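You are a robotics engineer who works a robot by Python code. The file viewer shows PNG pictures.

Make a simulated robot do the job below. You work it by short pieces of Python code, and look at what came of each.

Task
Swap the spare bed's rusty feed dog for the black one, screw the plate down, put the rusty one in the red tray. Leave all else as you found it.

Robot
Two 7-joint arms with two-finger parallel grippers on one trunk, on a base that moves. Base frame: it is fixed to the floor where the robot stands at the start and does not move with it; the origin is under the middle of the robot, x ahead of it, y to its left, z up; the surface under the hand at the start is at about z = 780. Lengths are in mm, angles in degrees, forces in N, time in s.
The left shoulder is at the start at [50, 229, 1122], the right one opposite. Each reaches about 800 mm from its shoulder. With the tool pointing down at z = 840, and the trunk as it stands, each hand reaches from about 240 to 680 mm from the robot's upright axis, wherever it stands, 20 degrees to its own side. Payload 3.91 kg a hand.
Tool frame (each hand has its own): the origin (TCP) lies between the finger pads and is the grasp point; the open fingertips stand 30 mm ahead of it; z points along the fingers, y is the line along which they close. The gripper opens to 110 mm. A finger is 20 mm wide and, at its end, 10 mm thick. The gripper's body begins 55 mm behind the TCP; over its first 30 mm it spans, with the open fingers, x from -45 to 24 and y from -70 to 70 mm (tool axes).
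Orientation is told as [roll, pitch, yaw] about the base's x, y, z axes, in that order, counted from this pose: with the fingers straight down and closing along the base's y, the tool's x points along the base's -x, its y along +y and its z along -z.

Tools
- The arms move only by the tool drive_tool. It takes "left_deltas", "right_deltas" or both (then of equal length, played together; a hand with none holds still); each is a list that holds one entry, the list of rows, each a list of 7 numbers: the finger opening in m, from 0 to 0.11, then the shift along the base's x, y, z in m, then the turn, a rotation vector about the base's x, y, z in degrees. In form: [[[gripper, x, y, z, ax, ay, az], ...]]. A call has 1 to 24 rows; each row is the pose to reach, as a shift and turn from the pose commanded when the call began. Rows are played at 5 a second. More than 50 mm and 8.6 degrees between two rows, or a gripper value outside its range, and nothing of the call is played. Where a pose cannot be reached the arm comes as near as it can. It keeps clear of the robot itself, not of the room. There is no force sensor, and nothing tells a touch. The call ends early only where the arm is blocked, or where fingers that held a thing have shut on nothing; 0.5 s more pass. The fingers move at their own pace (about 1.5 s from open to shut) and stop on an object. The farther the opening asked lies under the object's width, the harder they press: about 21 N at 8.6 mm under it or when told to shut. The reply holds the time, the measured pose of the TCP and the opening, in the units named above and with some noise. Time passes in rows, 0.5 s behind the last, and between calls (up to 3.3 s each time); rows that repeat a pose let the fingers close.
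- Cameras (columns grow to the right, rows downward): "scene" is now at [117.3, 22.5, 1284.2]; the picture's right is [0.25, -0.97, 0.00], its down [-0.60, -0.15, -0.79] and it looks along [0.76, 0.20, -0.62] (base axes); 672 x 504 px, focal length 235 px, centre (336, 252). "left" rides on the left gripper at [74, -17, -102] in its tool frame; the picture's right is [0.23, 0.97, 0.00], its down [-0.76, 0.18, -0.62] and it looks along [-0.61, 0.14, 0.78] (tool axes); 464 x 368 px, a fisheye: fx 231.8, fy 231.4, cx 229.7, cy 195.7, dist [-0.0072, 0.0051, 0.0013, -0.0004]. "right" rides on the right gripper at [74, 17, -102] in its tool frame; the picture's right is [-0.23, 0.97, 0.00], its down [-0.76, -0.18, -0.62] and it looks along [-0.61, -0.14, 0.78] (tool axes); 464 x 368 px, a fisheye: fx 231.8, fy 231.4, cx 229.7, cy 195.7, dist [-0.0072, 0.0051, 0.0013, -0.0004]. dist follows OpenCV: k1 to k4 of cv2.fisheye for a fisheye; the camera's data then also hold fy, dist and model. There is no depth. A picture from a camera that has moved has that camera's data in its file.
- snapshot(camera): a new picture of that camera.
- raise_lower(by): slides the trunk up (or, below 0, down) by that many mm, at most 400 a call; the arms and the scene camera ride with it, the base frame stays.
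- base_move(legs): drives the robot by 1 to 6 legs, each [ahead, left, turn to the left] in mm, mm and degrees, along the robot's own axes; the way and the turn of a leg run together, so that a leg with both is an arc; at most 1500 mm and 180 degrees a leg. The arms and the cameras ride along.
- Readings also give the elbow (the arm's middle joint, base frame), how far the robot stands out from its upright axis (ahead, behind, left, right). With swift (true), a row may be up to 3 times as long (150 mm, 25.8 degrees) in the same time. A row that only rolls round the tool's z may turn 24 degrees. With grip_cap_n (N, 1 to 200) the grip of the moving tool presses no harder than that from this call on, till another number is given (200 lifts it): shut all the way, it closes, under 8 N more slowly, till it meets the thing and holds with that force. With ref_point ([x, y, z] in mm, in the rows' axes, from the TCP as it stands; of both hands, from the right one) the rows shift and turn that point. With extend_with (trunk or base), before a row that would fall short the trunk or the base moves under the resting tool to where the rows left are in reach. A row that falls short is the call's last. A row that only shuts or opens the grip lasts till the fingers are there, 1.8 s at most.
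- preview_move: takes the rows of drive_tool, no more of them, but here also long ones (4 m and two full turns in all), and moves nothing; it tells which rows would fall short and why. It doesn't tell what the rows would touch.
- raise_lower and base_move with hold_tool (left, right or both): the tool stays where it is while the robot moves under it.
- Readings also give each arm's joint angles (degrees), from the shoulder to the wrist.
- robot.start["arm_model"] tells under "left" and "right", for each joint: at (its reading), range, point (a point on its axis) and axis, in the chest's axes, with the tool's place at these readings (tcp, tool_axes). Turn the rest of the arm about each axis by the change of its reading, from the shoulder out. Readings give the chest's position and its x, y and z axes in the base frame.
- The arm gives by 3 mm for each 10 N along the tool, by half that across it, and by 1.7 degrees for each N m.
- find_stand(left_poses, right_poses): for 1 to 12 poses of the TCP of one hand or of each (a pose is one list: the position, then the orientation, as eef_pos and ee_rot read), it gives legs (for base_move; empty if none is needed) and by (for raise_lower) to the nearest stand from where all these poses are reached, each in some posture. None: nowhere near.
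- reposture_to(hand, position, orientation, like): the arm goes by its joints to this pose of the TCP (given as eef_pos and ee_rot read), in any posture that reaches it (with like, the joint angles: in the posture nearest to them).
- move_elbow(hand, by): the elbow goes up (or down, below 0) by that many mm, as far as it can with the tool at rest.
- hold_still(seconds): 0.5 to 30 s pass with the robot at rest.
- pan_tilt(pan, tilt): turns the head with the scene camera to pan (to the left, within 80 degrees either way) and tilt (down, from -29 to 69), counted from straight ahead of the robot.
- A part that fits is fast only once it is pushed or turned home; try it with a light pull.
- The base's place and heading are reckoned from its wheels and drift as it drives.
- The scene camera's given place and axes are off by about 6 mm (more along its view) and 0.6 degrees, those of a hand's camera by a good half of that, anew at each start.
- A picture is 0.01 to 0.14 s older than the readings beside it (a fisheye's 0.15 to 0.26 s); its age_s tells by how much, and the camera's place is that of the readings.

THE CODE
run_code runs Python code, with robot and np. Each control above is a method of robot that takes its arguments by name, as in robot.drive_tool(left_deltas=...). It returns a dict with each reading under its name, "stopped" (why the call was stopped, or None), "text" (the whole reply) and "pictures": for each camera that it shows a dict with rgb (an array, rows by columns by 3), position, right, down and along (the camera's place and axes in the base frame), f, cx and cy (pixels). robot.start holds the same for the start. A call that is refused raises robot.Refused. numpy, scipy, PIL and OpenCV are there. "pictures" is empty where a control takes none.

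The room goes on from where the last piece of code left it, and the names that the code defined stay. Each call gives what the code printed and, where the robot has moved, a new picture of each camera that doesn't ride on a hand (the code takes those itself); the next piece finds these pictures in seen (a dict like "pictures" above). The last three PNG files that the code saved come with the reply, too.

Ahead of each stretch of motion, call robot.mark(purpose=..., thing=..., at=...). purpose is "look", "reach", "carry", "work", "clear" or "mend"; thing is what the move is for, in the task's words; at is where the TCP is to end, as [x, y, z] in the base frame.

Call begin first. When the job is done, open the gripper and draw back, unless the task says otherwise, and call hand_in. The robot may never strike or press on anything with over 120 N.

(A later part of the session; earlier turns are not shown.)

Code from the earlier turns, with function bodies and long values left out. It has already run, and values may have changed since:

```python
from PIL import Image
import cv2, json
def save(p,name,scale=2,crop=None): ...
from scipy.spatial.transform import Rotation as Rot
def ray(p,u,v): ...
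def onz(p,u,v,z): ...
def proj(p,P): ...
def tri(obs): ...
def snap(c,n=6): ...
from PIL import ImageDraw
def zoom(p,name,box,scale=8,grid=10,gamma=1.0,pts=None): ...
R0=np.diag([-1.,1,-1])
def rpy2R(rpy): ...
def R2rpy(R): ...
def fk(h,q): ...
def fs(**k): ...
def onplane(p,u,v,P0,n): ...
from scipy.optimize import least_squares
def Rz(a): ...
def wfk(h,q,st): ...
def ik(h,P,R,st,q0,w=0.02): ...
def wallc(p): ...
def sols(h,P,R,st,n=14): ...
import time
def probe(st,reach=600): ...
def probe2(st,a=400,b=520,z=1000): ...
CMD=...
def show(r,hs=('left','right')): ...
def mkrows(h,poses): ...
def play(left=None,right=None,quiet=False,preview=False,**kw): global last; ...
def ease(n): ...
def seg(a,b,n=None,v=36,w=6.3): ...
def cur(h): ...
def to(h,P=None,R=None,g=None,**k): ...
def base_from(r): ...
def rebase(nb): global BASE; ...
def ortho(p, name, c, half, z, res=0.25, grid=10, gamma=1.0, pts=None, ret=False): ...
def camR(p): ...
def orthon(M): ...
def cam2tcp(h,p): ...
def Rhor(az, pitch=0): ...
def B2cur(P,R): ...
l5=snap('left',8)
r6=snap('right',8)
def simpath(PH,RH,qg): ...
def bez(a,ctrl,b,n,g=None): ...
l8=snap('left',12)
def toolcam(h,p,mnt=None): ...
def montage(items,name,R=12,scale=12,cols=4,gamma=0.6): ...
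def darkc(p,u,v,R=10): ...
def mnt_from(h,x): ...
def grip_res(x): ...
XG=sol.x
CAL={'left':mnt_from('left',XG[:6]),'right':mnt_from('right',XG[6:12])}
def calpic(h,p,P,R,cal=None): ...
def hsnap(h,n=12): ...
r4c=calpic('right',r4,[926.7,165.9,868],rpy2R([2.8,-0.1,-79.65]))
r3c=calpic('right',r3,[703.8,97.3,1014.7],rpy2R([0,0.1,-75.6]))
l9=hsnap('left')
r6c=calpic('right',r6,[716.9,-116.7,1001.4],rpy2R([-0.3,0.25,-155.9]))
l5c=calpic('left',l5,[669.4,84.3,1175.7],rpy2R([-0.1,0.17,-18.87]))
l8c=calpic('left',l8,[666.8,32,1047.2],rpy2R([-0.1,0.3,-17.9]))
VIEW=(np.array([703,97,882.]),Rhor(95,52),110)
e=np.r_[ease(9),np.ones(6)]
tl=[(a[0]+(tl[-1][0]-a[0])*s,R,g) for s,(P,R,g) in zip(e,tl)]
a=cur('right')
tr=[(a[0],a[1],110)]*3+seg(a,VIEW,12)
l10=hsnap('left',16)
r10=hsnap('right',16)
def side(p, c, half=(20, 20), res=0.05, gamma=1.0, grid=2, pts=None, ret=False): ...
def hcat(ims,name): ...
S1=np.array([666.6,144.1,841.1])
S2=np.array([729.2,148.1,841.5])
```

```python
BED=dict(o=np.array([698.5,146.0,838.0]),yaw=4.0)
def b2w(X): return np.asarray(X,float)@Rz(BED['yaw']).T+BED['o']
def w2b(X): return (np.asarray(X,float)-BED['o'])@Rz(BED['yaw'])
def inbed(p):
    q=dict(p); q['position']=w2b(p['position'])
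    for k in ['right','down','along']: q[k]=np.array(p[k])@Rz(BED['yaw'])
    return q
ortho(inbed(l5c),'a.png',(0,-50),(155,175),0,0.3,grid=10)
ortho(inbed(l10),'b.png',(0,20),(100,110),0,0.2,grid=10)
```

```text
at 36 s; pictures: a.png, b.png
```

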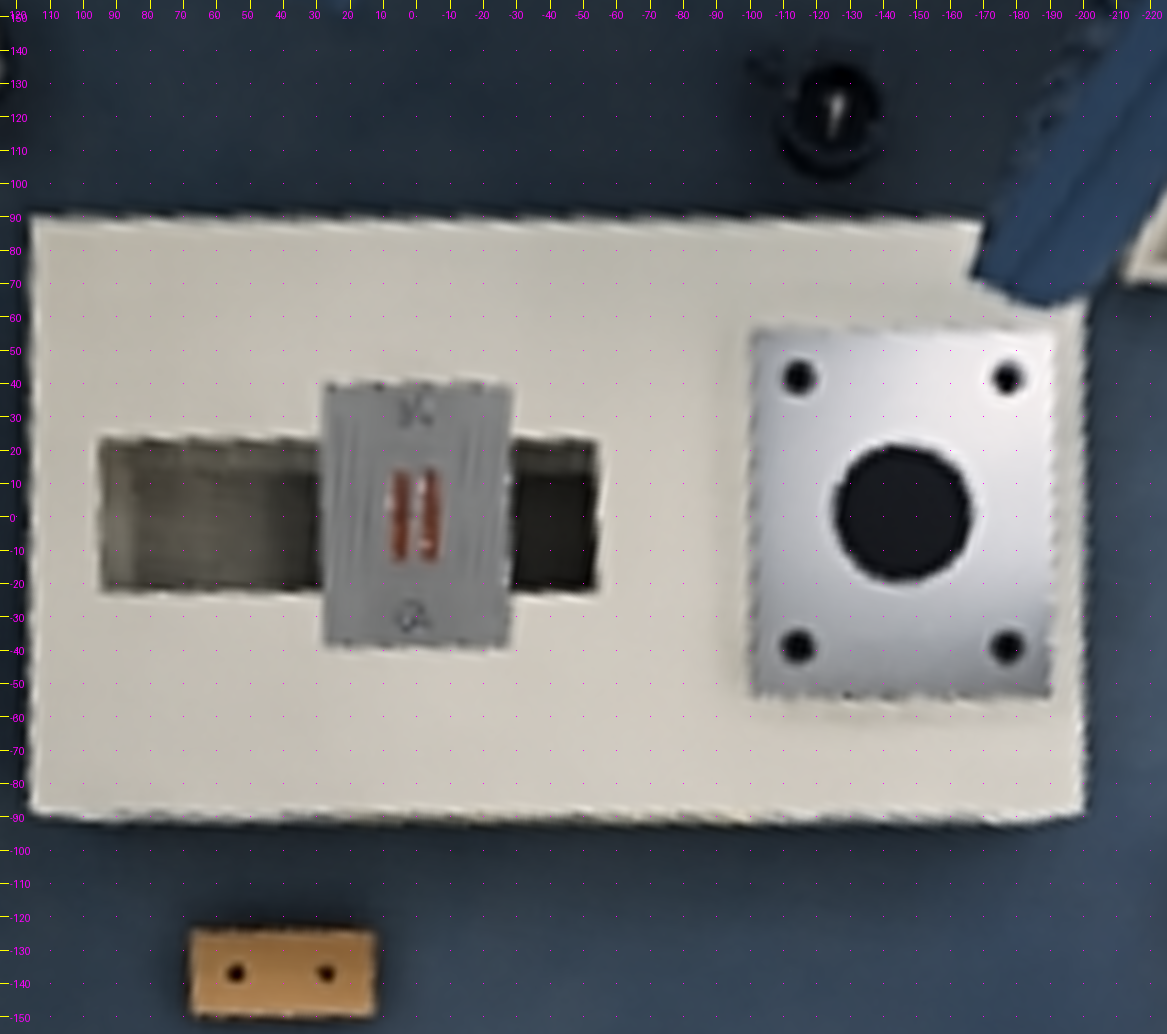

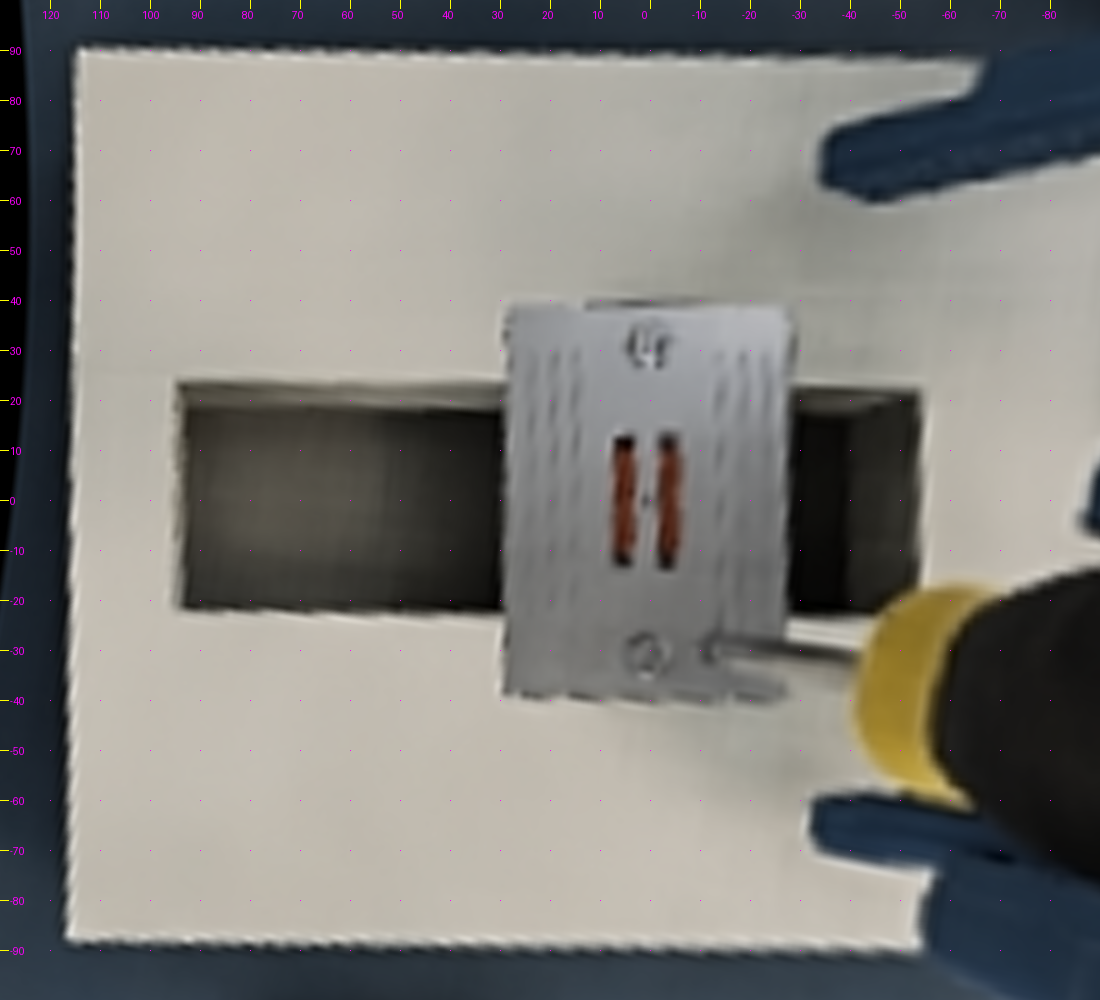

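```python
from scipy.ndimage import map_coordinates
PAR=dict(a=90.,bl=115.,br=200.,t=23.,tl=95.,tr=55.,px=39.3,py=28.3,dx=40.,d1=114.,d2=176.,dz=2.5,cr=20.,dr=4.5)
def model(par,plate=True,step=4.0,ref=None):
    # list of (point, tangent, normal towards the darker side)
    ref=ref or PAR; out=[]
    def line(f,n):
        a,b=map(np.array,f(par)); a0,b0=map(np.array,f(ref)); L=np.linalg.norm(b0-a0); k=max(2,int(L/step))
        for s in (np.arange(k)+.5)/k:
            if min(s,1-s)*L>2.4: out.append(np.r_[a+(b-a)*s,(b-a)/np.linalg.norm(b-a),n])
    for sg in (1,-1):
        line(lambda p:([sg*p['a'],p['bl'],0],[sg*p['a'],-p['br'],0]),[sg,0,0])
        line(lambda p:([sg*p['t'],p['tl'],0],[sg*p['t'],30,0]),[-sg,0,0])
        line(lambda p:([sg*p['t'],-p['tr'],0],[sg*p['t'],-29,0]),[-sg,0,0])
        if plate:
            line(lambda p:([sg*p['px'],-p['py'],0],[sg*p['px'],p['py'],0]),[-sg,0,0])
            line(lambda p:([-22,sg*(p['py']-.3),0],[22,sg*(p['py']-.3),0]),[0,sg,0])
    line(lambda p:([p['a'],p['bl'],0],[-p['a'],p['bl'],0]),[0,1,0])
    line(lambda p:([p['a'],-p['br'],0],[-p['a'],-p['br'],0]),[0,-1,0])
    line(lambda p:([p['t'],p['tl'],0],[-p['t'],p['tl'],0]),[0,-1,0])
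    line(lambda p:([p['t'],-p['tr'],0],[-p['t'],-p['tr'],0]),[0,1,0])
    for cx,cy,rr,k in [(0,-(par['d1']+par['d2'])/2,par['cr'],24)]+[(s*par['dx'],-par[d],par['dr'],10) for s in (1,-1) for d in ('d1','d2')]:
        for t in np.arange(k)*2*np.pi/k:
            out.append(np.r_[cx+rr*np.cos(t),cy+rr*np.sin(t),par['dz'],-np.sin(t),np.cos(t),0,-np.cos(t),-np.sin(t),0])
    return np.array(out)
def find_edges(q,M,W=4.0,thr=10):
    g=q['rgbf'].mean(2); blue=q['rgbf'][...,2]-q['rgbf'][...,0]
    uv=proj(q,M[:,:3]); t=proj(q,M[:,:3]+M[:,3:6]*.2)-uv; t/=np.linalg.norm(t,axis=1)[:,None]
    n=np.c_[-t[:,1],t[:,0]]; nn=proj(q,M[:,:3]+M[:,6:9]*.2)-uv; n*=np.sign((n*nn).sum(1))[:,None]
    s=np.arange(-W-1.5,W+1.51,0.25); idx=[];obs=[];nrm=[]
    for i in range(len(M)):
        u,v=uv[i]
        if not(6<u<g.shape[1]-6 and 6<v<g.shape[0]-6): continue
        if q.get('model')=='fisheye' and np.hypot(u-q['cx'],v-q['cy'])>250: continue
        pr=np.mean([map_coordinates(g,[v+s*n[i,1]+k*t[i,1],u+s*n[i,0]+k*t[i,0]],order=1,mode='nearest') for k in (-1,0,1)],0)
        d=pr[:-6]-pr[6:]; sc=s[3:-3]; j=np.argmax(d[3:-3])+3
        if d[j]<thr or j<=3 or j>=len(d)-4: continue
        w=np.clip(d[j-3:j+4]-0.6*d[j],0,None); s0_=(w*sc[j-3:j+4]).sum()/w.sum()
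        idx.append(i); obs.append(uv[i]+s0_*n[i]); nrm.append(n[i])
    return np.array(idx),np.array(obs),np.array(nrm)
def moved(q,x):
    o=dict(q); R=Rot.from_rotvec(x[3:6],degrees=True).as_matrix(); o['position']=q['position']+x[:3]
    for k in ['right','down','along']: o[k]=R@q[k]
    return o
def fit(p,plate=True,sp=2.5,sr=0.35,verbose=True,x0=None):
    q0=inbed(p); x=np.zeros(6) if x0 is None else x0; M=model(PAR,plate,2.5)
    for W,fs_ in ((5,1.5),(2.5,0.8),(1.5,0.8)):
        idx,obs,nrm=find_edges(moved(q0,x),M,W)
        def f(x):
            e=((proj(moved(q0,x),M[idx,:3])-obs)*nrm).sum(1)/0.5
            e=np.sign(e)*fs_*np.sqrt(np.log1p((e/fs_)**2))
            return np.r_[e,x[:3]/sp,x[3:]/sr]
        x=least_squares(f,x).x
    q=moved(q0,x); e=((proj(q,M[idx,:3])-obs)*nrm).sum(1); q['edges']=(idx,obs,nrm,plate); q['x']=x
    if 'hand' in q:
        m=CAL[q['hand']]; R=camR(q)@m[1].T; q['tcpb']=(q['position']-R@m[0],R)
    if verbose: print('fit',q.get('hand'),x.round(2),'n',len(idx),'inl',(abs(e)<.6).sum(),'med',np.median(abs(e)).round(2))
    return q
pics=[l5c,l8c,l9,l10,r6c,r10,r3c,r4c]
Fs=[fit(p) for p in pics]
```

```text
fit left [-3.63 -0.51 -2.46 -0.03 -0.56  0.15] n 601 inl 563 med 0.2
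fit left [ 4.4  -2.64  2.77  0.16  0.32 -0.03] n 472 inl 306 med 0.3
fit left [ 4.94 -1.68 -0.82  0.08  0.31  0.26] n 419 inl 276 med 0.32
fit left [-1.44 -1.72  1.86  0.09 -0.12  0.65] n 379 inl 324 med 0.18
fit right [ 3.29  0.98  0.69 -0.51  0.89 -0.41] n 472 inl 412 med 0.19
fit right [-5.32 -7.05 -0.7   0.99 -0.27 -1.36] n 371 inl 333 med 0.13
fit right [ 6.3  -5.76  2.48  0.31  0.38 -1.13] n 474 inl 380 med 0.2
fit right [ 6.39 -5.55  3.84 -0.38 -0.03 -0.86] n 197 inl 182 med 0.12
at 36 s; pictures: none, as the robot has not moved
```

```python
KEYS=list(PAR)
def bundle(pics,Fs,loose=()):
    global PAR,BED,CAL,XG
    ref=dict(PAR); n=len(pics)
    def unpack(z):
        xg=z[:19]; par=dict(zip(KEYS,z[19:19+len(KEYS)])); k=19+len(KEYS)
        return xg,par,z[k:k+4],z[k+4:].reshape(n,6)
    def cam(p,xg,bd,d):
        m=mnt_from(p['hand'],xg[:6] if p['hand']=='left' else xg[6:12])
        P,R=p['tcp']; R=Rot.from_rotvec(d[3:],degrees=True).as_matrix()@R; P=P+d[:3]
        B=Rz(bd[3]); q=dict(p); q['position']=(P+R@m[0]-bd[:3])@B; q['right'],q['down'],q['along']=(B.T@R@m[1]).T
        return q
    def f(z):
        xg,par,bd,D=unpack(z); res=[grip_res(xg)]; Ms={pl:model(par,pl,2.5,ref) for pl in set(F['edges'][3] for F in Fs)}
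        for i,(p,F) in enumerate(zip(pics,Fs)):
            idx,obs,nrm,pl=F['edges']; e=((proj(cam(p,xg,bd,D[i]),Ms[pl][idx,:3])-obs)*nrm).sum(1)/0.5
            res+=[np.sign(e)*0.8*np.sqrt(np.log1p((e/0.8)**2)),D[i]/([6,6,1,.25,.25,.8] if i in loose else [1,1,1,.25,.25,.25])]
        return np.concatenate(res)
    D0=[]
    for p,F in zip(pics,Fs):
        D0+=list(b2w(F['tcpb'][0])-p['tcp'][0])+list(Rot.from_matrix(Rz(BED['yaw'])@F['tcpb'][1]@p['tcp'][1].T).as_rotvec(degrees=True))
    s=least_squares(f,np.r_[XG,[PAR[k] for k in KEYS],BED['o'],BED['yaw'],D0],max_nfev=12)
    XG,PAR,bd,D=unpack(s.x); BED=dict(o=bd[:3],yaw=bd[3]); CAL={'left':mnt_from('left',XG[:6]),'right':mnt_from('right',XG[6:12])}
    print(XG.round(2)); print({k:round(v,2) for k,v in PAR.items()}); print(BED); print(D.round(2))
    for p in pics: p.update(calpic(p['hand'],p,*p['tcp']))
t=time.time()
bundle(pics,Fs,loose=(6,7)); print(time.time()-t)
Fs=[fit(p) for p in pics]
```

```text
[  1.27  -3.68  -1.82   0.02   0.02  -0.45  -2.19   1.13   3.8   -0.02  -0.11  -0.15  23.04  46.11  25.33 -63.7    0.83   9.92  29.75]
{'a': np.float64(90.22), 'bl': np.float64(116.09), 'br': np.float64(201.64), 't': np.float64(23.24), 'tl': np.float64(95.09), 'tr': np.float64(55.07), 'px': np.float64(40.41), 'py': np.float64(28.83), 'dx': np.float64(40.46), 'd1': np.float64(114.94), 'd2': np.float64(177.2), 'dz': np.float64(4.58), 'cr': np.float64(20.76), 'dr': np.float64(4.5)}
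{'o': array([697.41173343, 148.87163351, 836.18158173]), 'yaw': np.float64(4.12125300085755)}
[[-1.09  0.69 -0.66  0.05 -0.    0.13]
 [ 2.46 -0.31  1.76  0.07  0.31  0.15]
 [ 2.79  1.08 -1.48 -0.08  0.28  0.41]
 [-1.14  1.54  0.34  0.18  0.09  0.54]
 [-0.41  1.14  0.13 -0.4   0.3  -0.23]
 [-2.82 -3.9  -0.6   0.93 -0.23 -0.99]
 [ 3.62 -2.04  0.56  0.26  0.28 -0.81]
 [ 4.1  -6.26 -0.05  0.12  0.15 -1.1 ]]
7.163753271102905
fit left [-2.21  1.16 -0.95 -0.02 -0.15  0.11] n 605 inl 559 med 0.16
fit left [ 3.09 -1.16  2.52  0.11  0.36  0.22] n 430 inl 326 med 0.28
fit left [ 3.62  0.1  -1.02 -0.02  0.36  0.47] n 396 inl 301 med 0.25
fit left [-1.76  1.71  0.5   0.13  0.05  0.55] n 392 inl 369 med 0.1
fit right [ 0.41  1.53 -0.38 -0.38  0.36 -0.23] n 486 inl 476 med 0.12
fit right [-5.39 -3.97 -2.58  0.92 -0.31 -1.02] n 402 inl 372 med 0.13
fit right [ 4.74 -2.82  0.9   0.28  0.22 -0.8 ] n 479 inl 467 med 0.11
fit right [ 4.59 -5.27 -0.46 -0.07  0.15 -0.8 ] n 208 inl 202 med 0.09
at 36 s; pictures: none, as the robot has not moved
```

```python
def drawfit(q,name,sc=3):
    idx,obs,nrm,pl=q['edges']; M=model(PAR,pl,2.5); uv=proj(q,M[idx,:3]); e=((uv-obs)*nrm).sum(1)
    im=Image.fromarray(q['rgb']).resize((464*sc,368*sc),Image.BICUBIC); d=ImageDraw.Draw(im)
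    for (u,v),n_,ee in zip(uv,nrm,e):
        X=(u+.5)*sc;Y=(v+.5)*sc; d.line([(X,Y),(X-n_[0]*ee*20,Y-n_[1]*ee*20)],fill=(255,0,0)); d.point([(X,Y)],fill=(0,255,0))
    im.crop((0,0,464*sc,260*sc)).save(name)
drawfit(Fs[2],'a.png'); drawfit(Fs[5],'b.png')
```

```text
at 36 s; pictures: a.png, b.png
```

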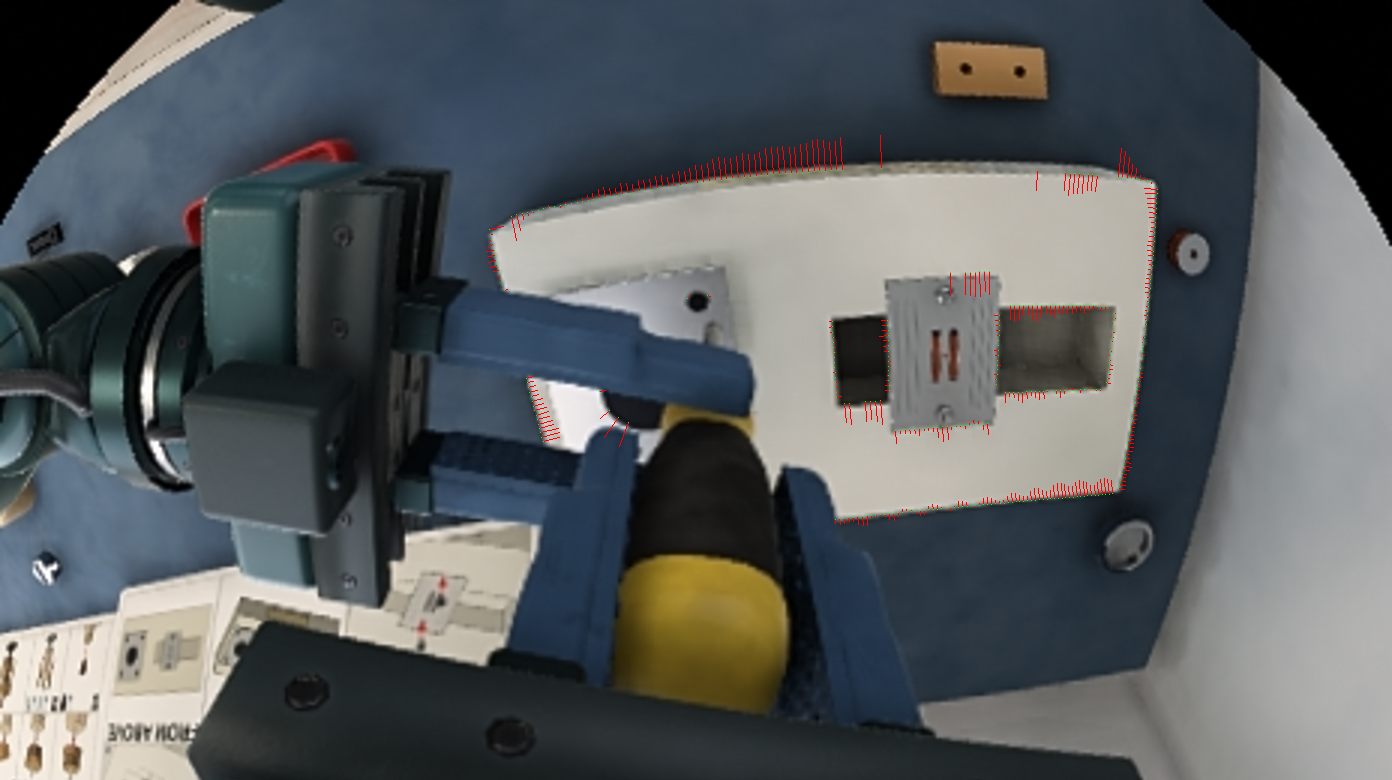

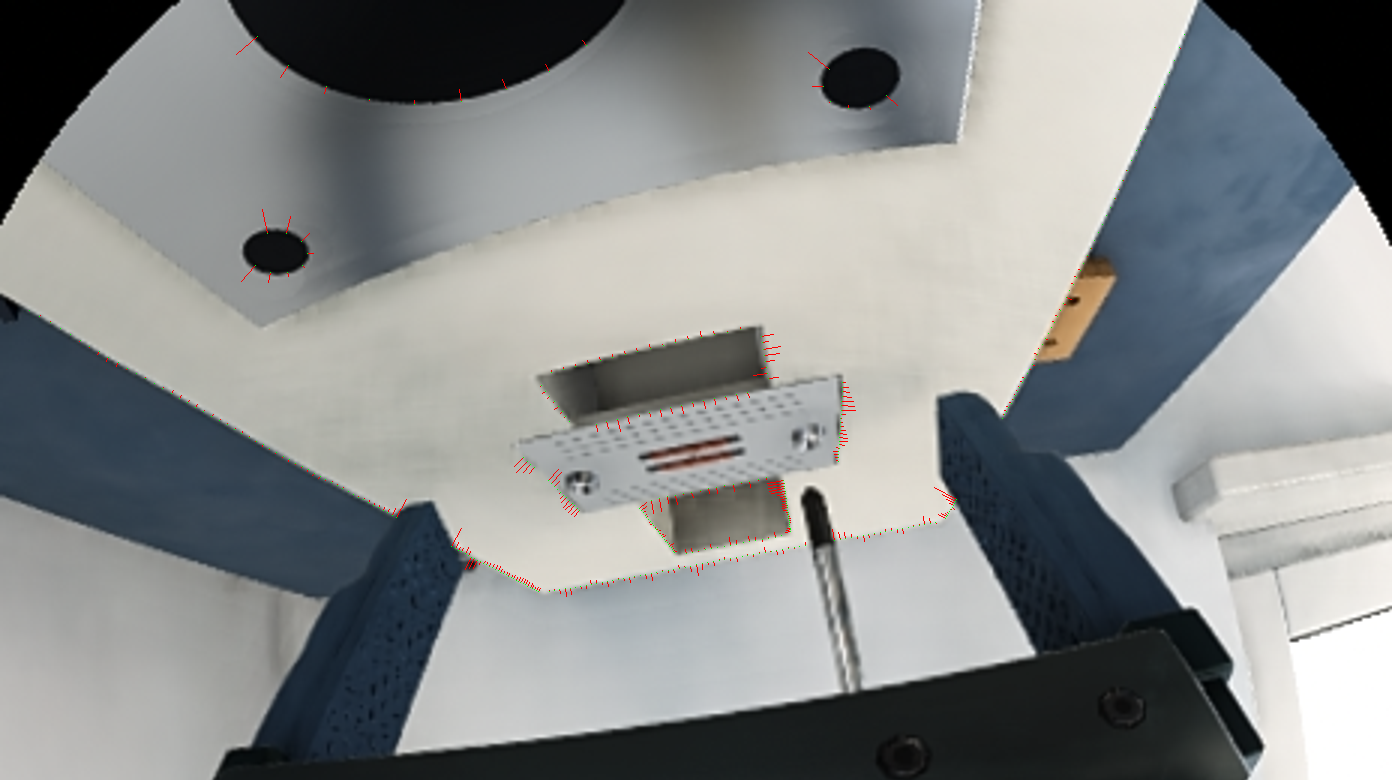

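```python
_fe=find_edges
def find_edges(q,M,W=4.0,thr=10):
    idx,obs,nrm=_fe(q,M,W,thr); c=q['position']; keep=[]
    for k,i in enumerate(idx):
        P=M[i,:3]; n=M[i,6:9]; ok=True
        outer=P[2]==0 and (abs(P[0])>88 or P[1]>113 or P[1]<-197)
        if outer and (c-P)@n>0:
            if abs((proj(q,P-[0,0,58])-proj(q,P))@nrm[k])<9: ok=False
        if P[2]>0 and np.linalg.norm(c-P)<130: ok=False
        keep.append(ok)
    keep=np.array(keep); return idx[keep],obs[keep],nrm[keep]
for it in range(2):
    Fs=[fit(p,verbose=False) for p in pics]
    bundle(pics,Fs,loose=(6,7))
Fs=[fit(p) for p in pics]
fl,fr=Fs[3],Fs[5]
print('S1',tri([(fl,234.3,99.0),(fr,268.8,146),(Fs[2],314.5,97.7),(Fs[4],45.1,123.4),(Fs[6],193.7,60.6)]))
print('S2',tri([(fl,281.5,94.3),(fr,193.3,160.8),(Fs[2],314.3,137.8),(Fs[4],38.2,82.3),(Fs[6],248.4,56.5)]))
T,e=tri([(fl,236.5,107.3),(fr,269.5,161.7)]); print('tip',T,e); print('tcpb',fl['tcpb'][0],R2rpy(fl['tcpb'][1]),'tip in tool',(T-fl['tcpb'][0])@fl['tcpb'][1])
```

```text
[  1.98  -3.52  -1.73   0.06  -0.22  -0.39  -1.6    0.98   3.81  -0.06  -0.27  -0.21  23.68  45.96  25.24 -63.93   0.9    9.97  29.79]
{'a': np.float64(89.23), 'bl': np.float64(115.34), 'br': np.float64(200.51), 't': np.float64(23.03), 'tl': np.float64(94.48), 'tr': np.float64(54.74), 'px': np.float64(39.97), 'py': np.float64(28.64), 'dx': np.float64(40.04), 'd1': np.float64(114.12), 'd2': np.float64(176.22), 'dz': np.float64(4.5), 'cr': np.float64(20.75), 'dr': np.float64(4.5)}
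{'o': array([699.05942238, 147.66216595, 838.06723832]), 'yaw': np.float64(4.445720026774319)}
[[-0.38  0.86 -1.28 -0.03 -0.02  0.35]
 [-0.09 -0.04  2.99 -0.12 -0.12 -0.15]
 [-0.05  1.19 -0.42 -0.21 -0.12 -0.1 ]
 [ 0.59  0.56 -0.74  0.1  -0.05  0.88]
 [ 0.43  0.94 -0.96 -0.09 -0.15 -0.06]
 [-0.72 -3.23  0.53  0.81 -0.19 -0.72]
 [ 5.24 -3.07 -0.52  0.16  0.27 -0.52]
 [ 3.25 -6.93  0.4   0.18  0.18 -0.7 ]]
[  1.99  -3.52  -1.73   0.06  -0.23  -0.39  -1.58   0.97   3.81  -0.06  -0.28  -0.21  23.69  45.96  25.23 -63.93   0.9    9.97  29.79]
{'a': np.float64(89.22), 'bl': np.float64(115.34), 'br': np.float64(200.53), 't': np.float64(23.03), 'tl': np.float64(94.48), 'tr': np.float64(54.75), 'px': np.float64(39.98), 'py': np.float64(28.64), 'dx': np.float64(40.05), 'd1': np.float64(114.11), 'd2': np.float64(176.22), 'dz': np.float64(4.51), 'cr': np.float64(20.75), 'dr': np.float64(4.5)}
{'o': array([699.05629867, 147.65189384, 838.06870774]), 'yaw': np.float64(4.445519837296799)}
[[-0.37  0.87 -1.27 -0.03 -0.02  0.36]
 [-0.1  -0.06  2.98 -0.11 -0.11 -0.15]
 [-0.06  1.18 -0.43 -0.21 -0.12 -0.1 ]
 [ 0.6   0.58 -0.73  0.09 -0.05  0.88]
 [ 0.43  0.95 -0.98 -0.08 -0.15 -0.06]
 [-0.72 -3.24  0.53  0.81 -0.19 -0.72]
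 [ 5.2  -3.07 -0.53  0.16  0.27 -0.52]
 [ 3.26 -6.88  0.44  0.18  0.18 -0.69]]
fit left [-0.74  1.16 -1.42 -0.11 -0.06  0.34] n 473 inl 472 med 0.09
fit left [-0.29  0.82  3.08 -0.19 -0.09 -0.18] n 372 inl 366 med 0.09
fit left [-0.27  2.05 -0.55 -0.26 -0.12 -0.12] n 349 inl 349 med 0.09
fit left [-0.31  0.5  -0.58  0.09  0.01  0.9 ] n 386 inl 361 med 0.11
fit right [ 0.36  1.02 -0.9  -0.09 -0.12 -0.06] n 452 inl 447 med 0.08
fit right [-2.65 -3.46 -1.2   0.8  -0.27 -0.73] n 375 inl 356 med 0.12
fit right [ 5.83 -3.77 -0.33  0.17  0.21 -0.52] n 472 inl 462 med 0.1
fit right [ 3.44 -6.26  0.46  0.04  0.13 -0.48] n 206 inl 202 med 0.08
S1 (array([-30.9391716 ,  -0.0114959 ,   1.89617163]), [array([-0.3,  0.4]), array([ 0.2, -0.3]), array([0.2, 0.4]), array([ 0. , -0.4]), array([-0.4, -0.2])])
S2 (array([31.10056371,  0.00951603,  1.54475116]), [array([0.5, 0.4]), array([ 0.3, -0.5]), array([ 0.1, -0.3]), array([-0.3,  0. ]), array([ 0.1, -0.1])])
tip [-28.56975845  -6.48631015  17.48729143] [array([ 0.2, -0. ]), array([ 0.3, -0. ])]
tcpb [-32.43155424  -0.67684776 191.34348546] [  -0.38606812   -0.08222381 -111.53765083] tip in tool [ -3.73661093   6.89624769 173.81921364]
at 36 s; pictures: none, as the robot has not moved
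```

```python
l11=hsnap('left',16); r11=hsnap('right',16)
fl=fit(l11); fr=fit(r11)
for c,ref in (('left',l10),('right',r10)):
    for i in range(4):
        p=robot.snapshot(camera=c)['pictures'][c]
        print(c,p['age_s'],cv2.phaseCorrelate(ref['rgbf'][20:160,150:330].mean(2),p['rgb'][20:160,150:330].astype(np.float32).mean(2))[0])
```

```text
fit left [-0.29  0.66 -0.59  0.06  0.02  0.9 ] n 387 inl 364 med 0.11
fit right [-2.65 -3.46 -1.2   0.8  -0.27 -0.73] n 375 inl 357 med 0.12
left 0.194 (-0.0015752934667716545, -0.010814296727531314)
left 0.194 (0.008943474042013122, 0.009913786372138134)
left 0.194 (0.004889695428559548, -0.003583781556642407)
left 0.194 (0.0013825215890221898, 0.007306286805828677)
right 0.228 (-0.008290280106891146, -0.006267861025392563)
right 0.228 (-0.0037021207248386645, 0.003577752969150083)
right 0.228 (-0.006555876110795111, -0.005304313602508159)
right 0.228 (-0.008378544622701156, -0.0005336382614444801)
at 36 s; pictures: none, as the robot has not moved
```

```python
TIP=np.array([-3.7,6.9,173.8])
def Rcorr():
    d=AXD/np.linalg.norm(AXD); ax=np.cross([0,0,1.],d); return Rot.from_rotvec(ax/np.linalg.norm(ax)*np.arcsin(np.linalg.norm(ax))).as_matrix()
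AXD=TIP.copy()
def sdpose(tipb,yaw):
    R=Rz(yaw)@R0@Rcorr().T
    return (b2w(tipb)-R@TIP,R,0)
def ease(n):
    # smooth progress with a soft landing
    t=np.arange(1,n+1)/n; tt=np.linspace(0,1,400)
    v=np.minimum(1,np.minimum(0.35+tt/0.2,((1-tt)/max(0.22,min(0.7,2.2/n)))**1.5)); c=np.cumsum(v); c/=c[-1]
    return np.interp(t,tt,c)
def nrows(d,a,v=44,w=8.3):
    for n in range(2,200):
        m=np.diff(np.r_[0,ease(n)]).max()
        if d*m<=v and a*m<=w: return n
def seg(a,b,n=None,v=44,w=8.3):
    P0,Ra,g0=a; P1,Rb,g1=b; P0=np.array(P0,float); P1=np.array(P1,float)
    rv=Rot.from_matrix(Rb@Ra.T).as_rotvec()
    n=max(n or 0,nrows(np.linalg.norm(P1-P0),np.degrees(np.linalg.norm(rv)),v,w))
    return [(P0+(P1-P0)*s,Rot.from_rotvec(rv*s).as_matrix()@Ra,g1) for s in ease(n)]
print(np.diff(np.r_[0,ease(13)]).round(3),np.diff(np.r_[0,ease(4)]).round(3))
SD=dict(tip=np.array([-31,0,8.]),yaw=-190.)
tl=seg(cur('left'),sdpose(SD['tip'],SD['yaw']))
r=play(tl)
def look(n=12,plate=True,hands=('left','right')):
    global fl,fr,pl_,pr_
    if 'left' in hands: pl_=hsnap('left',n); fl=fit(pl_,plate)
    if 'right' in hands: pr_=hsnap('right',n); fr=fit(pr_,plate)
    HIST.append((pl_,fl,pr_,fr,dict(SD)))
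HIST=[]
look()
def views(c,name='a.png',hz=14,zc=8,extra=()):
    c=np.array(c,float)
    hcat([side(fr,c+[0,0,zc],(14,hz),0.05),ortho(fl,None,c[:2],(14,14),c[2]+2,0.05,grid=2)]+list(extra),name)
views([-31,0,0],zc=10)
print(fl['tcpb'][0]+fl['tcpb'][1]@TIP)
```

```text
[0.052 0.085 0.093 0.093 0.093 0.093 0.093 0.093 0.093 0.093 0.075 0.035 0.007] [0.333 0.392 0.226 0.048]
left t 38.8 pos [668.9, 144.7, 1021.2] cmd [ 668.1  145.2 1020. ] rot [-2.1, 1.4, 169.7] cmd [ -2.3   1.2 170. ] gap 29.6 q [91.0, 14.7, -89.9, 75.6, 88.3, -89.8, -164.1] elb [385.0, 253.1, 1209.6]
fit left [-0.37  1.32 -1.66  0.18  0.07  0.62] n 416 inl 407 med 0.1
fit right [ 0.5  -0.49 -1.08 -0.24 -0.01  0.04] n 369 inl 356 med 0.12
[-30.29069869   0.76570202   7.58103933]
at 39 s; pictures: scene, a.png
```

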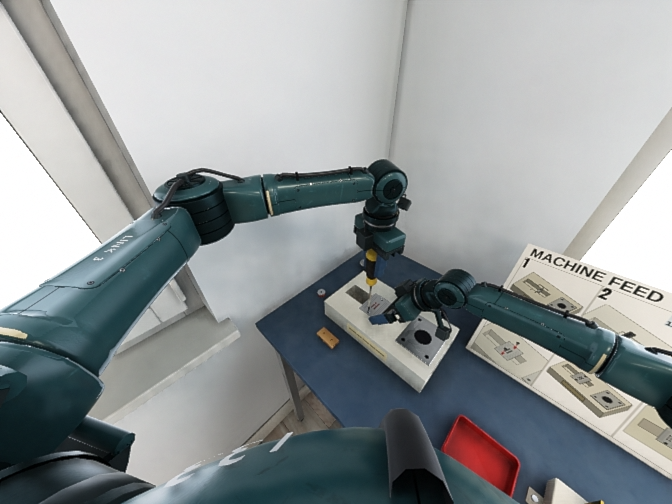

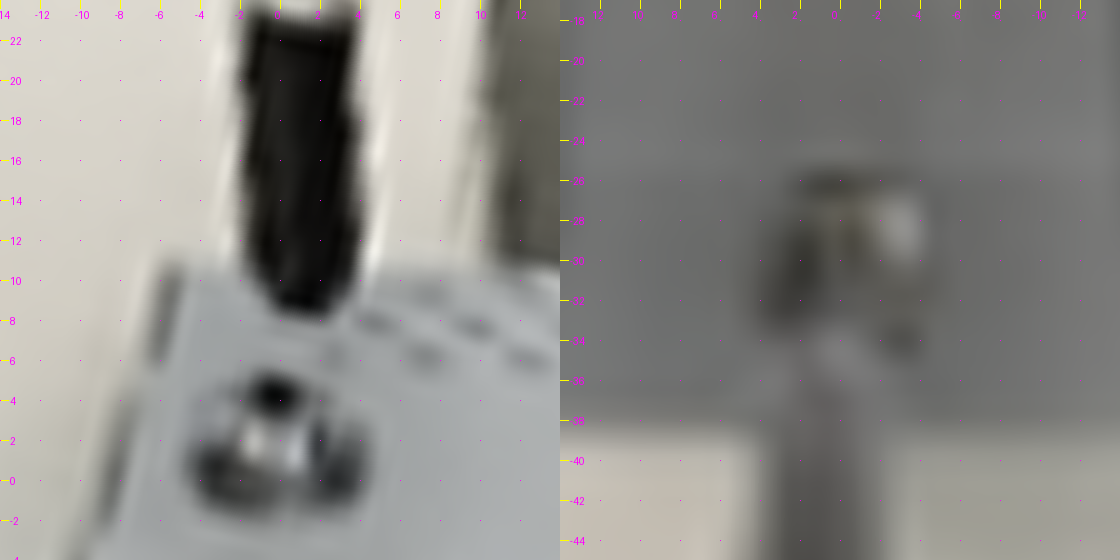

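```python
def tipmeas(c,zg,q=None):
    q=q or fr
    a,us,zs=side(q,[c[0],c[1],zg+12],(9,14),0.1,ret=True); g=a.mean(2)
    band=g[(zs>zg+7)&(zs<zg+11)].mean(0); lo=band.min(); hi=np.median(np.r_[band[:20],band[-20:]]); m=band<(lo+hi)/2
    u=us[m].mean()
    col=g[:,abs(us-u)<1.6].mean(1); sel=(zs>zg+9)&(zs<zg+24); cz=col[sel]; zz=zs[sel]
    thr=lo+0.5*(np.median(cz[:40])-lo); k=np.where(cz>thr)[0]; k=k[k<np.argmin(cz)][-1]
    return round(u,2),round(zz[k]-14.7,2)
print(tipmeas([-31,0],8))
OFF=np.array([-1.0,-0.8,0])
robot.mark(purpose="work",thing="near plate screw",at=[float(x) for x in sdpose([-31,0,0],-190)[0]])
SD['tip']=np.array([-31,0,-1.2])
tl=[sdpose(np.array([-31,0,z])+OFF,-190) for z in (7,4.5,2,0,-1.0,-1.2)]
r=play(tl); look(); views([-31,0,0]); print(tipmeas([-31,0],1),fl['tcpb'][0]+fl['tcpb'][1]@TIP)
```

```text
(np.float64(1.0), np.float64(8.2))
left t 40.2 pos [667.8, 143.7, 1014.6] cmd [ 667.2  144.4 1010.8] rot [-2.3, 1.4, 170.0] cmd [ -2.3   1.2 170. ] gap 29.6 q [90.3, 14.7, -90.2, 75.9, 87.8, -89.3, -163.6] elb [386.1, 252.5, 1201.6]
fit left [ 0.3   0.35 -0.64  0.13  0.09 -0.23] n 423 inl 405 med 0.11
fit right [-1.25 -1.2  -0.25 -0.33 -0.   -0.01] n 367 inl 350 med 0.11
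(np.float64(-0.25), np.float64(2.0)) [-31.01050153  -0.18883631   1.66816374]
at 40 s; pictures: scene, a.png
```

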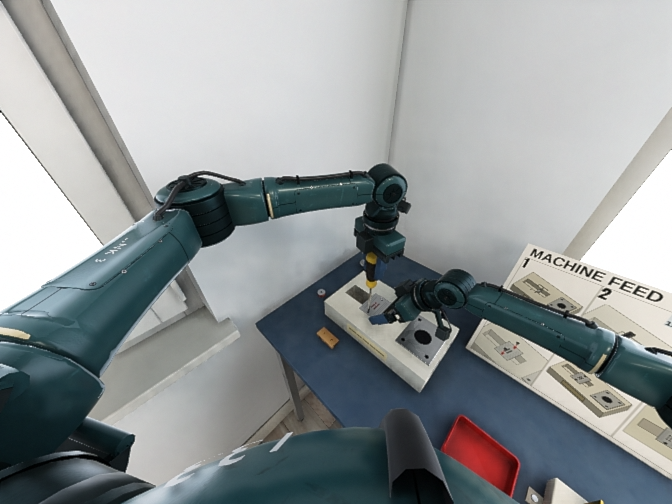

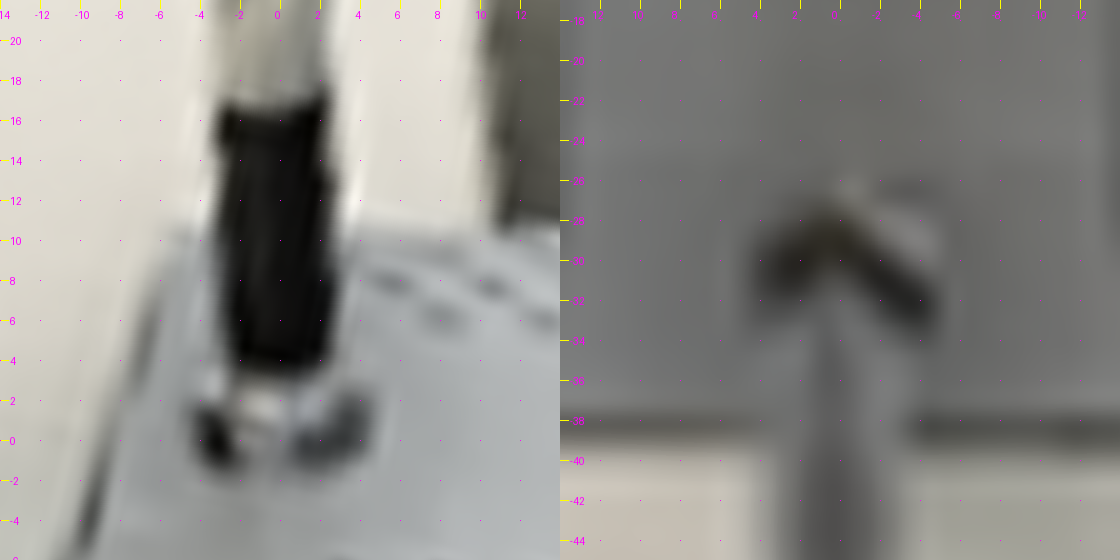

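```python
def turn(yaw1,tip1=None,w=8.3,off1=None,**kw):
    global OFF
    y0=SD['yaw']; t0=SD['tip']+OFF
    if off1 is not None: OFF=np.array(off1,float)
    if tip1 is not None: SD['tip']=np.array(tip1,float)
    t1=SD['tip']+OFF; SD['yaw']=yaw1
    n=nrows(np.linalg.norm(t1-t0),abs(yaw1-y0),44,w)
    return [sdpose(t0+(t1-t0)*s,y0+(yaw1-y0)*s) for s in ease(n)]
def tipread(r=None):
    r=r or last; return w2b(np.array(r['left_eef_pos'])+rpy2R(r['left_ee_rot'])@TIP).round(1)
def status(c,zg): print('side',tipmeas(c,zg),'leftcam',(fl['tcpb'][0]+fl['tcpb'][1]@TIP).round(2),'read',tipread(),'cmd',(SD['tip']+OFF).round(1),SD['yaw'])
r=play(turn(-90)); look(); views([-31,0,0]); status([-31,0],1)
```

```text
left t 43.4 pos [668.6, 143.5, 1014.2] cmd [ 667.2  144.4 1010.8] rot [-2.1, 1.1, -90.1] cmd [ -2.3   1.2 -90. ] gap 29.3 q [90.0, 12.4, -89.8, 71.2, 89.7, -92.6, -66.1] elb [393.7, 244.6, 1201.5]
fit left [ 1.27  1.49 -1.13  0.02 -0.13 -1.46] n 371 inl 355 med 0.1
fit right [-1.52 -1.21 -0.12 -0.33 -0.02 -0.03] n 372 inl 343 med 0.12
side (np.float64(-0.15), np.float64(1.5)) leftcam [-30.07  -0.83   1.17] read [-30.2  -2.2   2.2] cmd [-32.   -0.8  -1.2] -90
at 43 s; pictures: scene, a.png
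```

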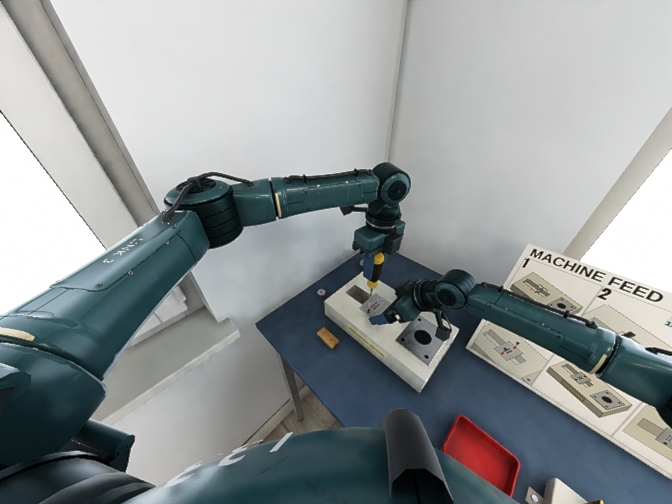

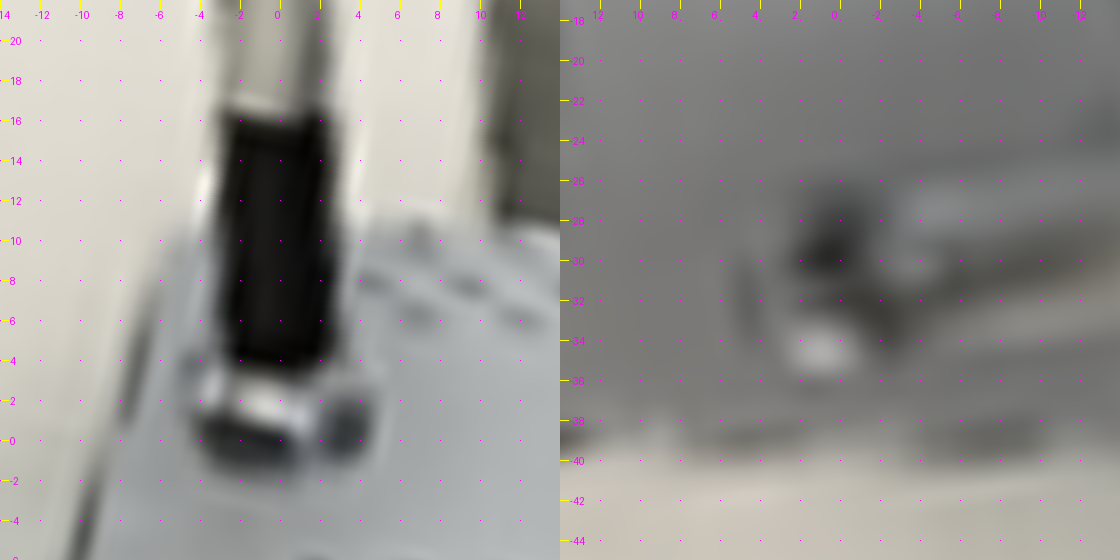

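```python
def collar(p):
    a=p['rgbf'][120:147,212:260]; y=(a[...,0]+a[...,1])/2-a[...,2]; y=y/(a.sum(2)+30)
    m=np.clip((y-0.08)/0.08,0,1); m[20:]=0
    rows=m[13:18]; u=(rows*np.arange(48)).sum()/rows.sum()+212
    ui=int(round(u))-212; top=120+14-m[:14,ui-4:ui+5].sum(0).mean()-.5
    return round(u,2),round(top,2)
def crop(p,box,scale=8,gamma=0.8):
    a=(255*(np.clip(p['rgbf'],0,255)/255.)**gamma).astype(np.uint8)
    return Image.fromarray(a).crop(box).resize(((box[2]-box[0])*scale,(box[3]-box[1])*scale),Image.BICUBIC)
ps=[l10]+[h[0] for h in HIST]
for p in ps: print(collar(p))
hcat([crop(p,(205,95,270,240),6) for p in ps],'a.png')
```

```text
(np.float64(235.58), np.float32(128.93))
(np.float64(235.26), np.float32(128.64))
(np.float64(235.15), np.float32(128.68))
(np.float64(235.89), np.float32(128.45))
at 43 s; pictures: a.png
```

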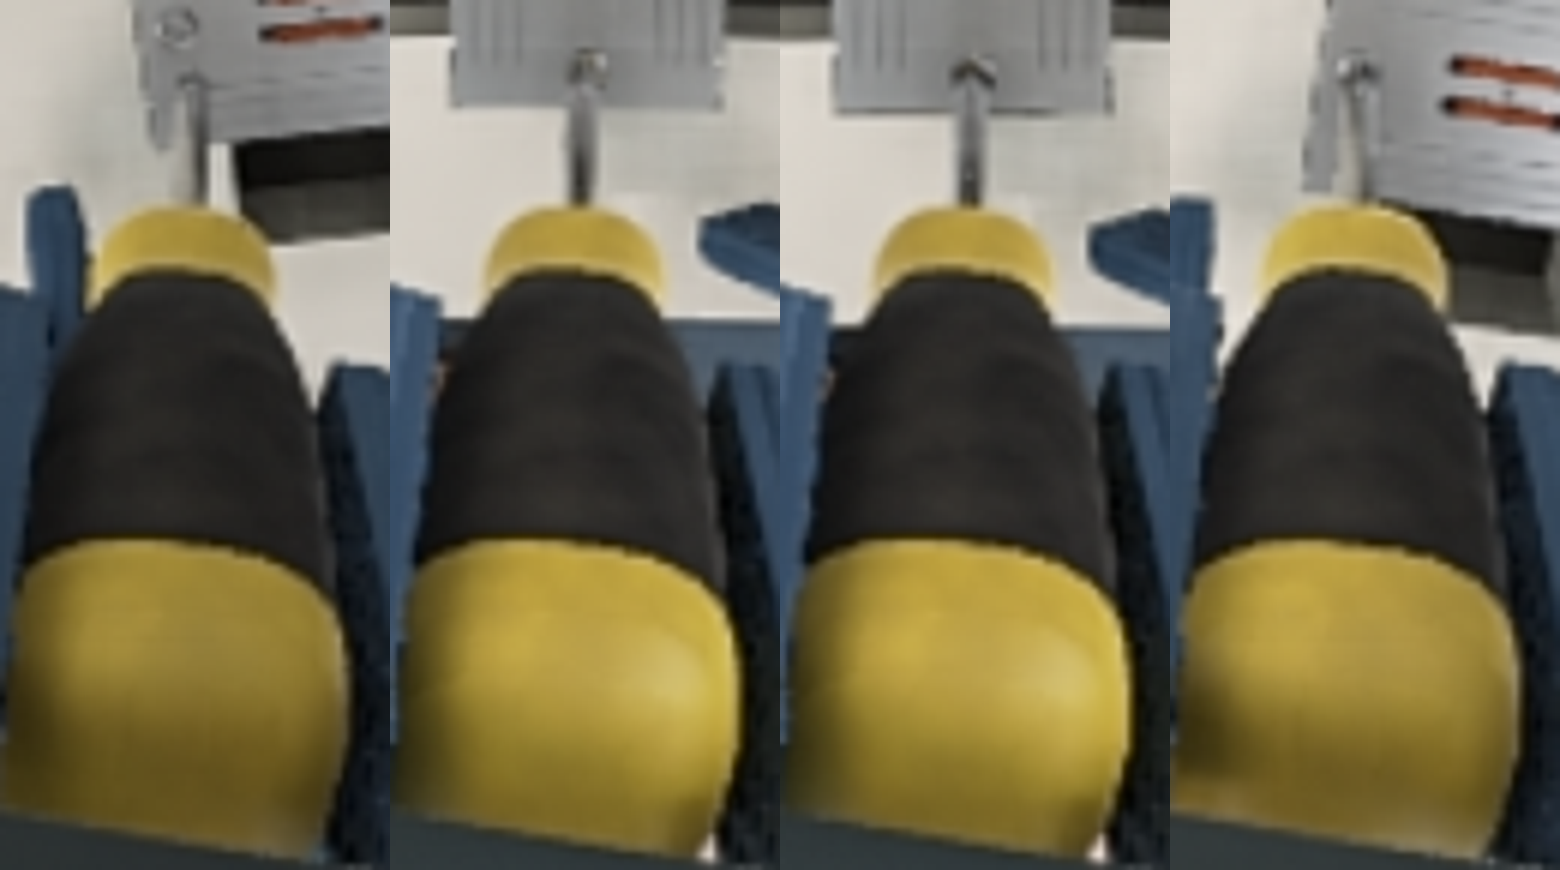

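```python
def tipfrom(T): return (np.array(T,float)-fl['tcpb'][0])@fl['tcpb'][1]
print(tipfrom([-31,0,1.3]))
TIP=np.array([-3.0,5.9,173.7]); AXD=TIP.copy()
tl=turn(140,[-31,0,-0.5],w=18,off1=[-0.7,-0.5,0])
try: r=play(tl)
except robot.Refused as ex: print(ex)
else:
    look(); views([-31,0,0]); status([-31,0],1); print(collar(pl_),tipfrom([-31,0,1.8]))
```

```text
[ -2.96959367   5.88447726 173.71883436]
left t 46.7 pos [667.7, 144.1, 1014.4] cmd [ 667.5  144.7 1011.4] rot [-1.9, 0.9, 139.6] cmd [ -1.9   1.  140. ] gap 29.3 q [90.6, 15.1, -90.9, 75.9, 89.1, -88.0, 165.8] elb [383.1, 256.2, 1206.5]
fit left [-0.55  0.16 -0.18 -0.26  0.15 -1.64] n 338 inl 313 med 0.08
fit right [-1.38 -1.39 -0.36 -0.32 -0.03 -0.03] n 376 inl 343 med 0.12
side (np.float64(-0.15), np.float64(2.3)) leftcam [-31.32  -0.4    2.36] read [-31.8  -1.    2.5] cmd [-31.7  -0.5  -0.5] 140
(np.float64(234.78), np.float32(128.27)) [ -3.07644178   5.40616021 174.27799548]
at 47 s; pictures: scene, a.png
```

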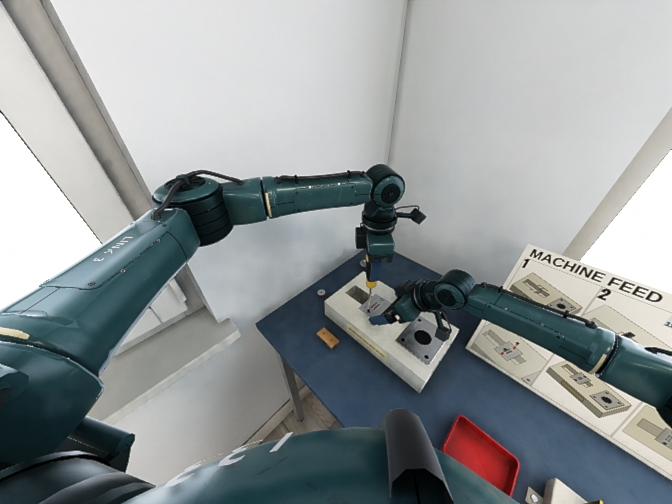

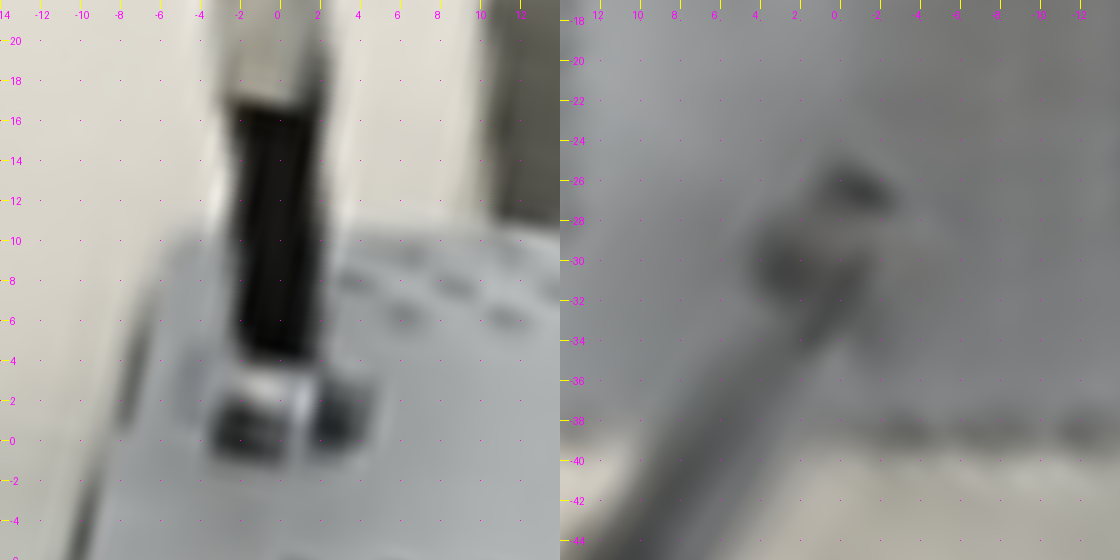

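```python
TIP=np.array([-3.05,5.6,173.8]); AXD=TIP.copy()
def vert(zs,xy=None):
    out=[]
    for z in zs:
        SD['tip']=np.array([*(SD['tip'][:2] if xy is None else xy),z],float); out.append(sdpose(SD['tip']+OFF,SD['yaw']))
    return out
tl=vert([4,8.5])+turn(-130,w=23)
r=play(tl); look(); views([-31,0,0],zc=10); status([-31,0],8); print(collar(pl_))
```

```text
left t 50.4 pos [668.2, 144.7, 1020.9] cmd [ 667.5  144.7 1020.5] rot [-2.1, 0.9, -130.2] cmd [  -1.8    1.  -130. ] gap 29.3 q [90.6, 13.0, -89.8, 73.0, 88.9, -92.3, -104.8] elb [389.5, 247.7, 1206.8]
fit left [ 0.09  0.72 -0.4   0.12  0.28  1.12] n 359 inl 337 med 0.12
fit right [-1.08 -1.27  0.42 -0.31 -0.05 -0.05] n 369 inl 341 med 0.12
side (np.float64(-0.75), np.float64(8.7)) leftcam [-31.51   0.12   8.57] read [-31.8  -0.2   8.9] cmd [-31.7  -0.5   8.5] -130
(np.float64(234.56), np.float32(128.33))
at 50 s; pictures: scene, a.png
```

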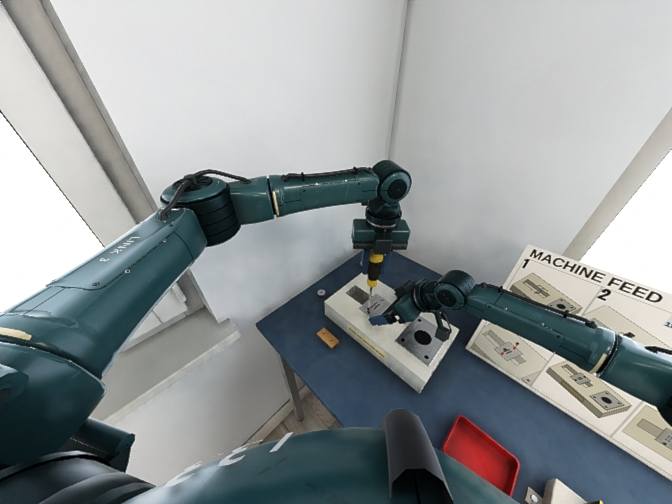

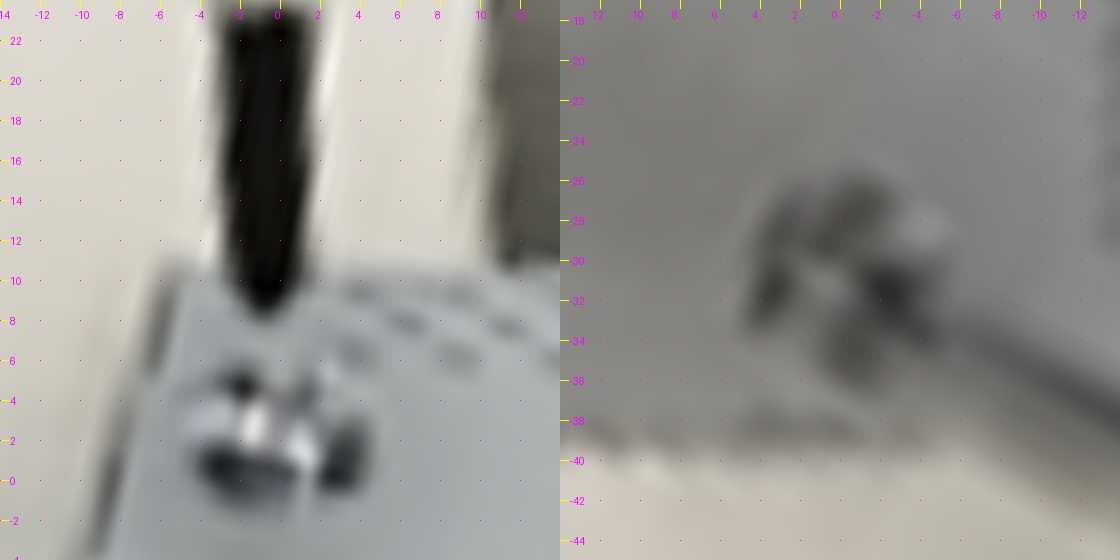

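```python
OFF=np.array([-0.3,-0.5,0])
tl=vert([4.5,1.2,0])+turn(141,[-31,0,0.5],w=21)
r=play(tl); look(); im1=side(fr,[-31,0,8],(14,14),0.05); status([-31,0],2); print(collar(pl_))
hcat([im1],'a.png')
```

```text
left t 54.4 pos [668.0, 144.3, 1013.8] cmd [ 667.9  144.7 1012.5] rot [-1.9, 0.7, 141.1] cmd [ -1.8   1.  141. ] gap 29.2 q [89.8, 14.8, -89.6, 75.7, 88.1, -89.2, 167.2] elb [382.2, 252.8, 1204.5]
fit left [-0.34  0.47  0.18 -0.3   0.11 -0.79] n 345 inl 332 med 0.08
fit right [-1.22 -1.26 -0.46 -0.33 -0.02 -0.05] n 374 inl 341 med 0.12
side (np.float64(-0.05), np.float64(2.7)) leftcam [-31.74  -0.28   2.27] read [-31.8  -0.2   1.8] cmd [-31.3  -0.5   0.5] 141
(np.float64(234.58), np.float32(128.07))
at 54 s; pictures: scene, a.png
```

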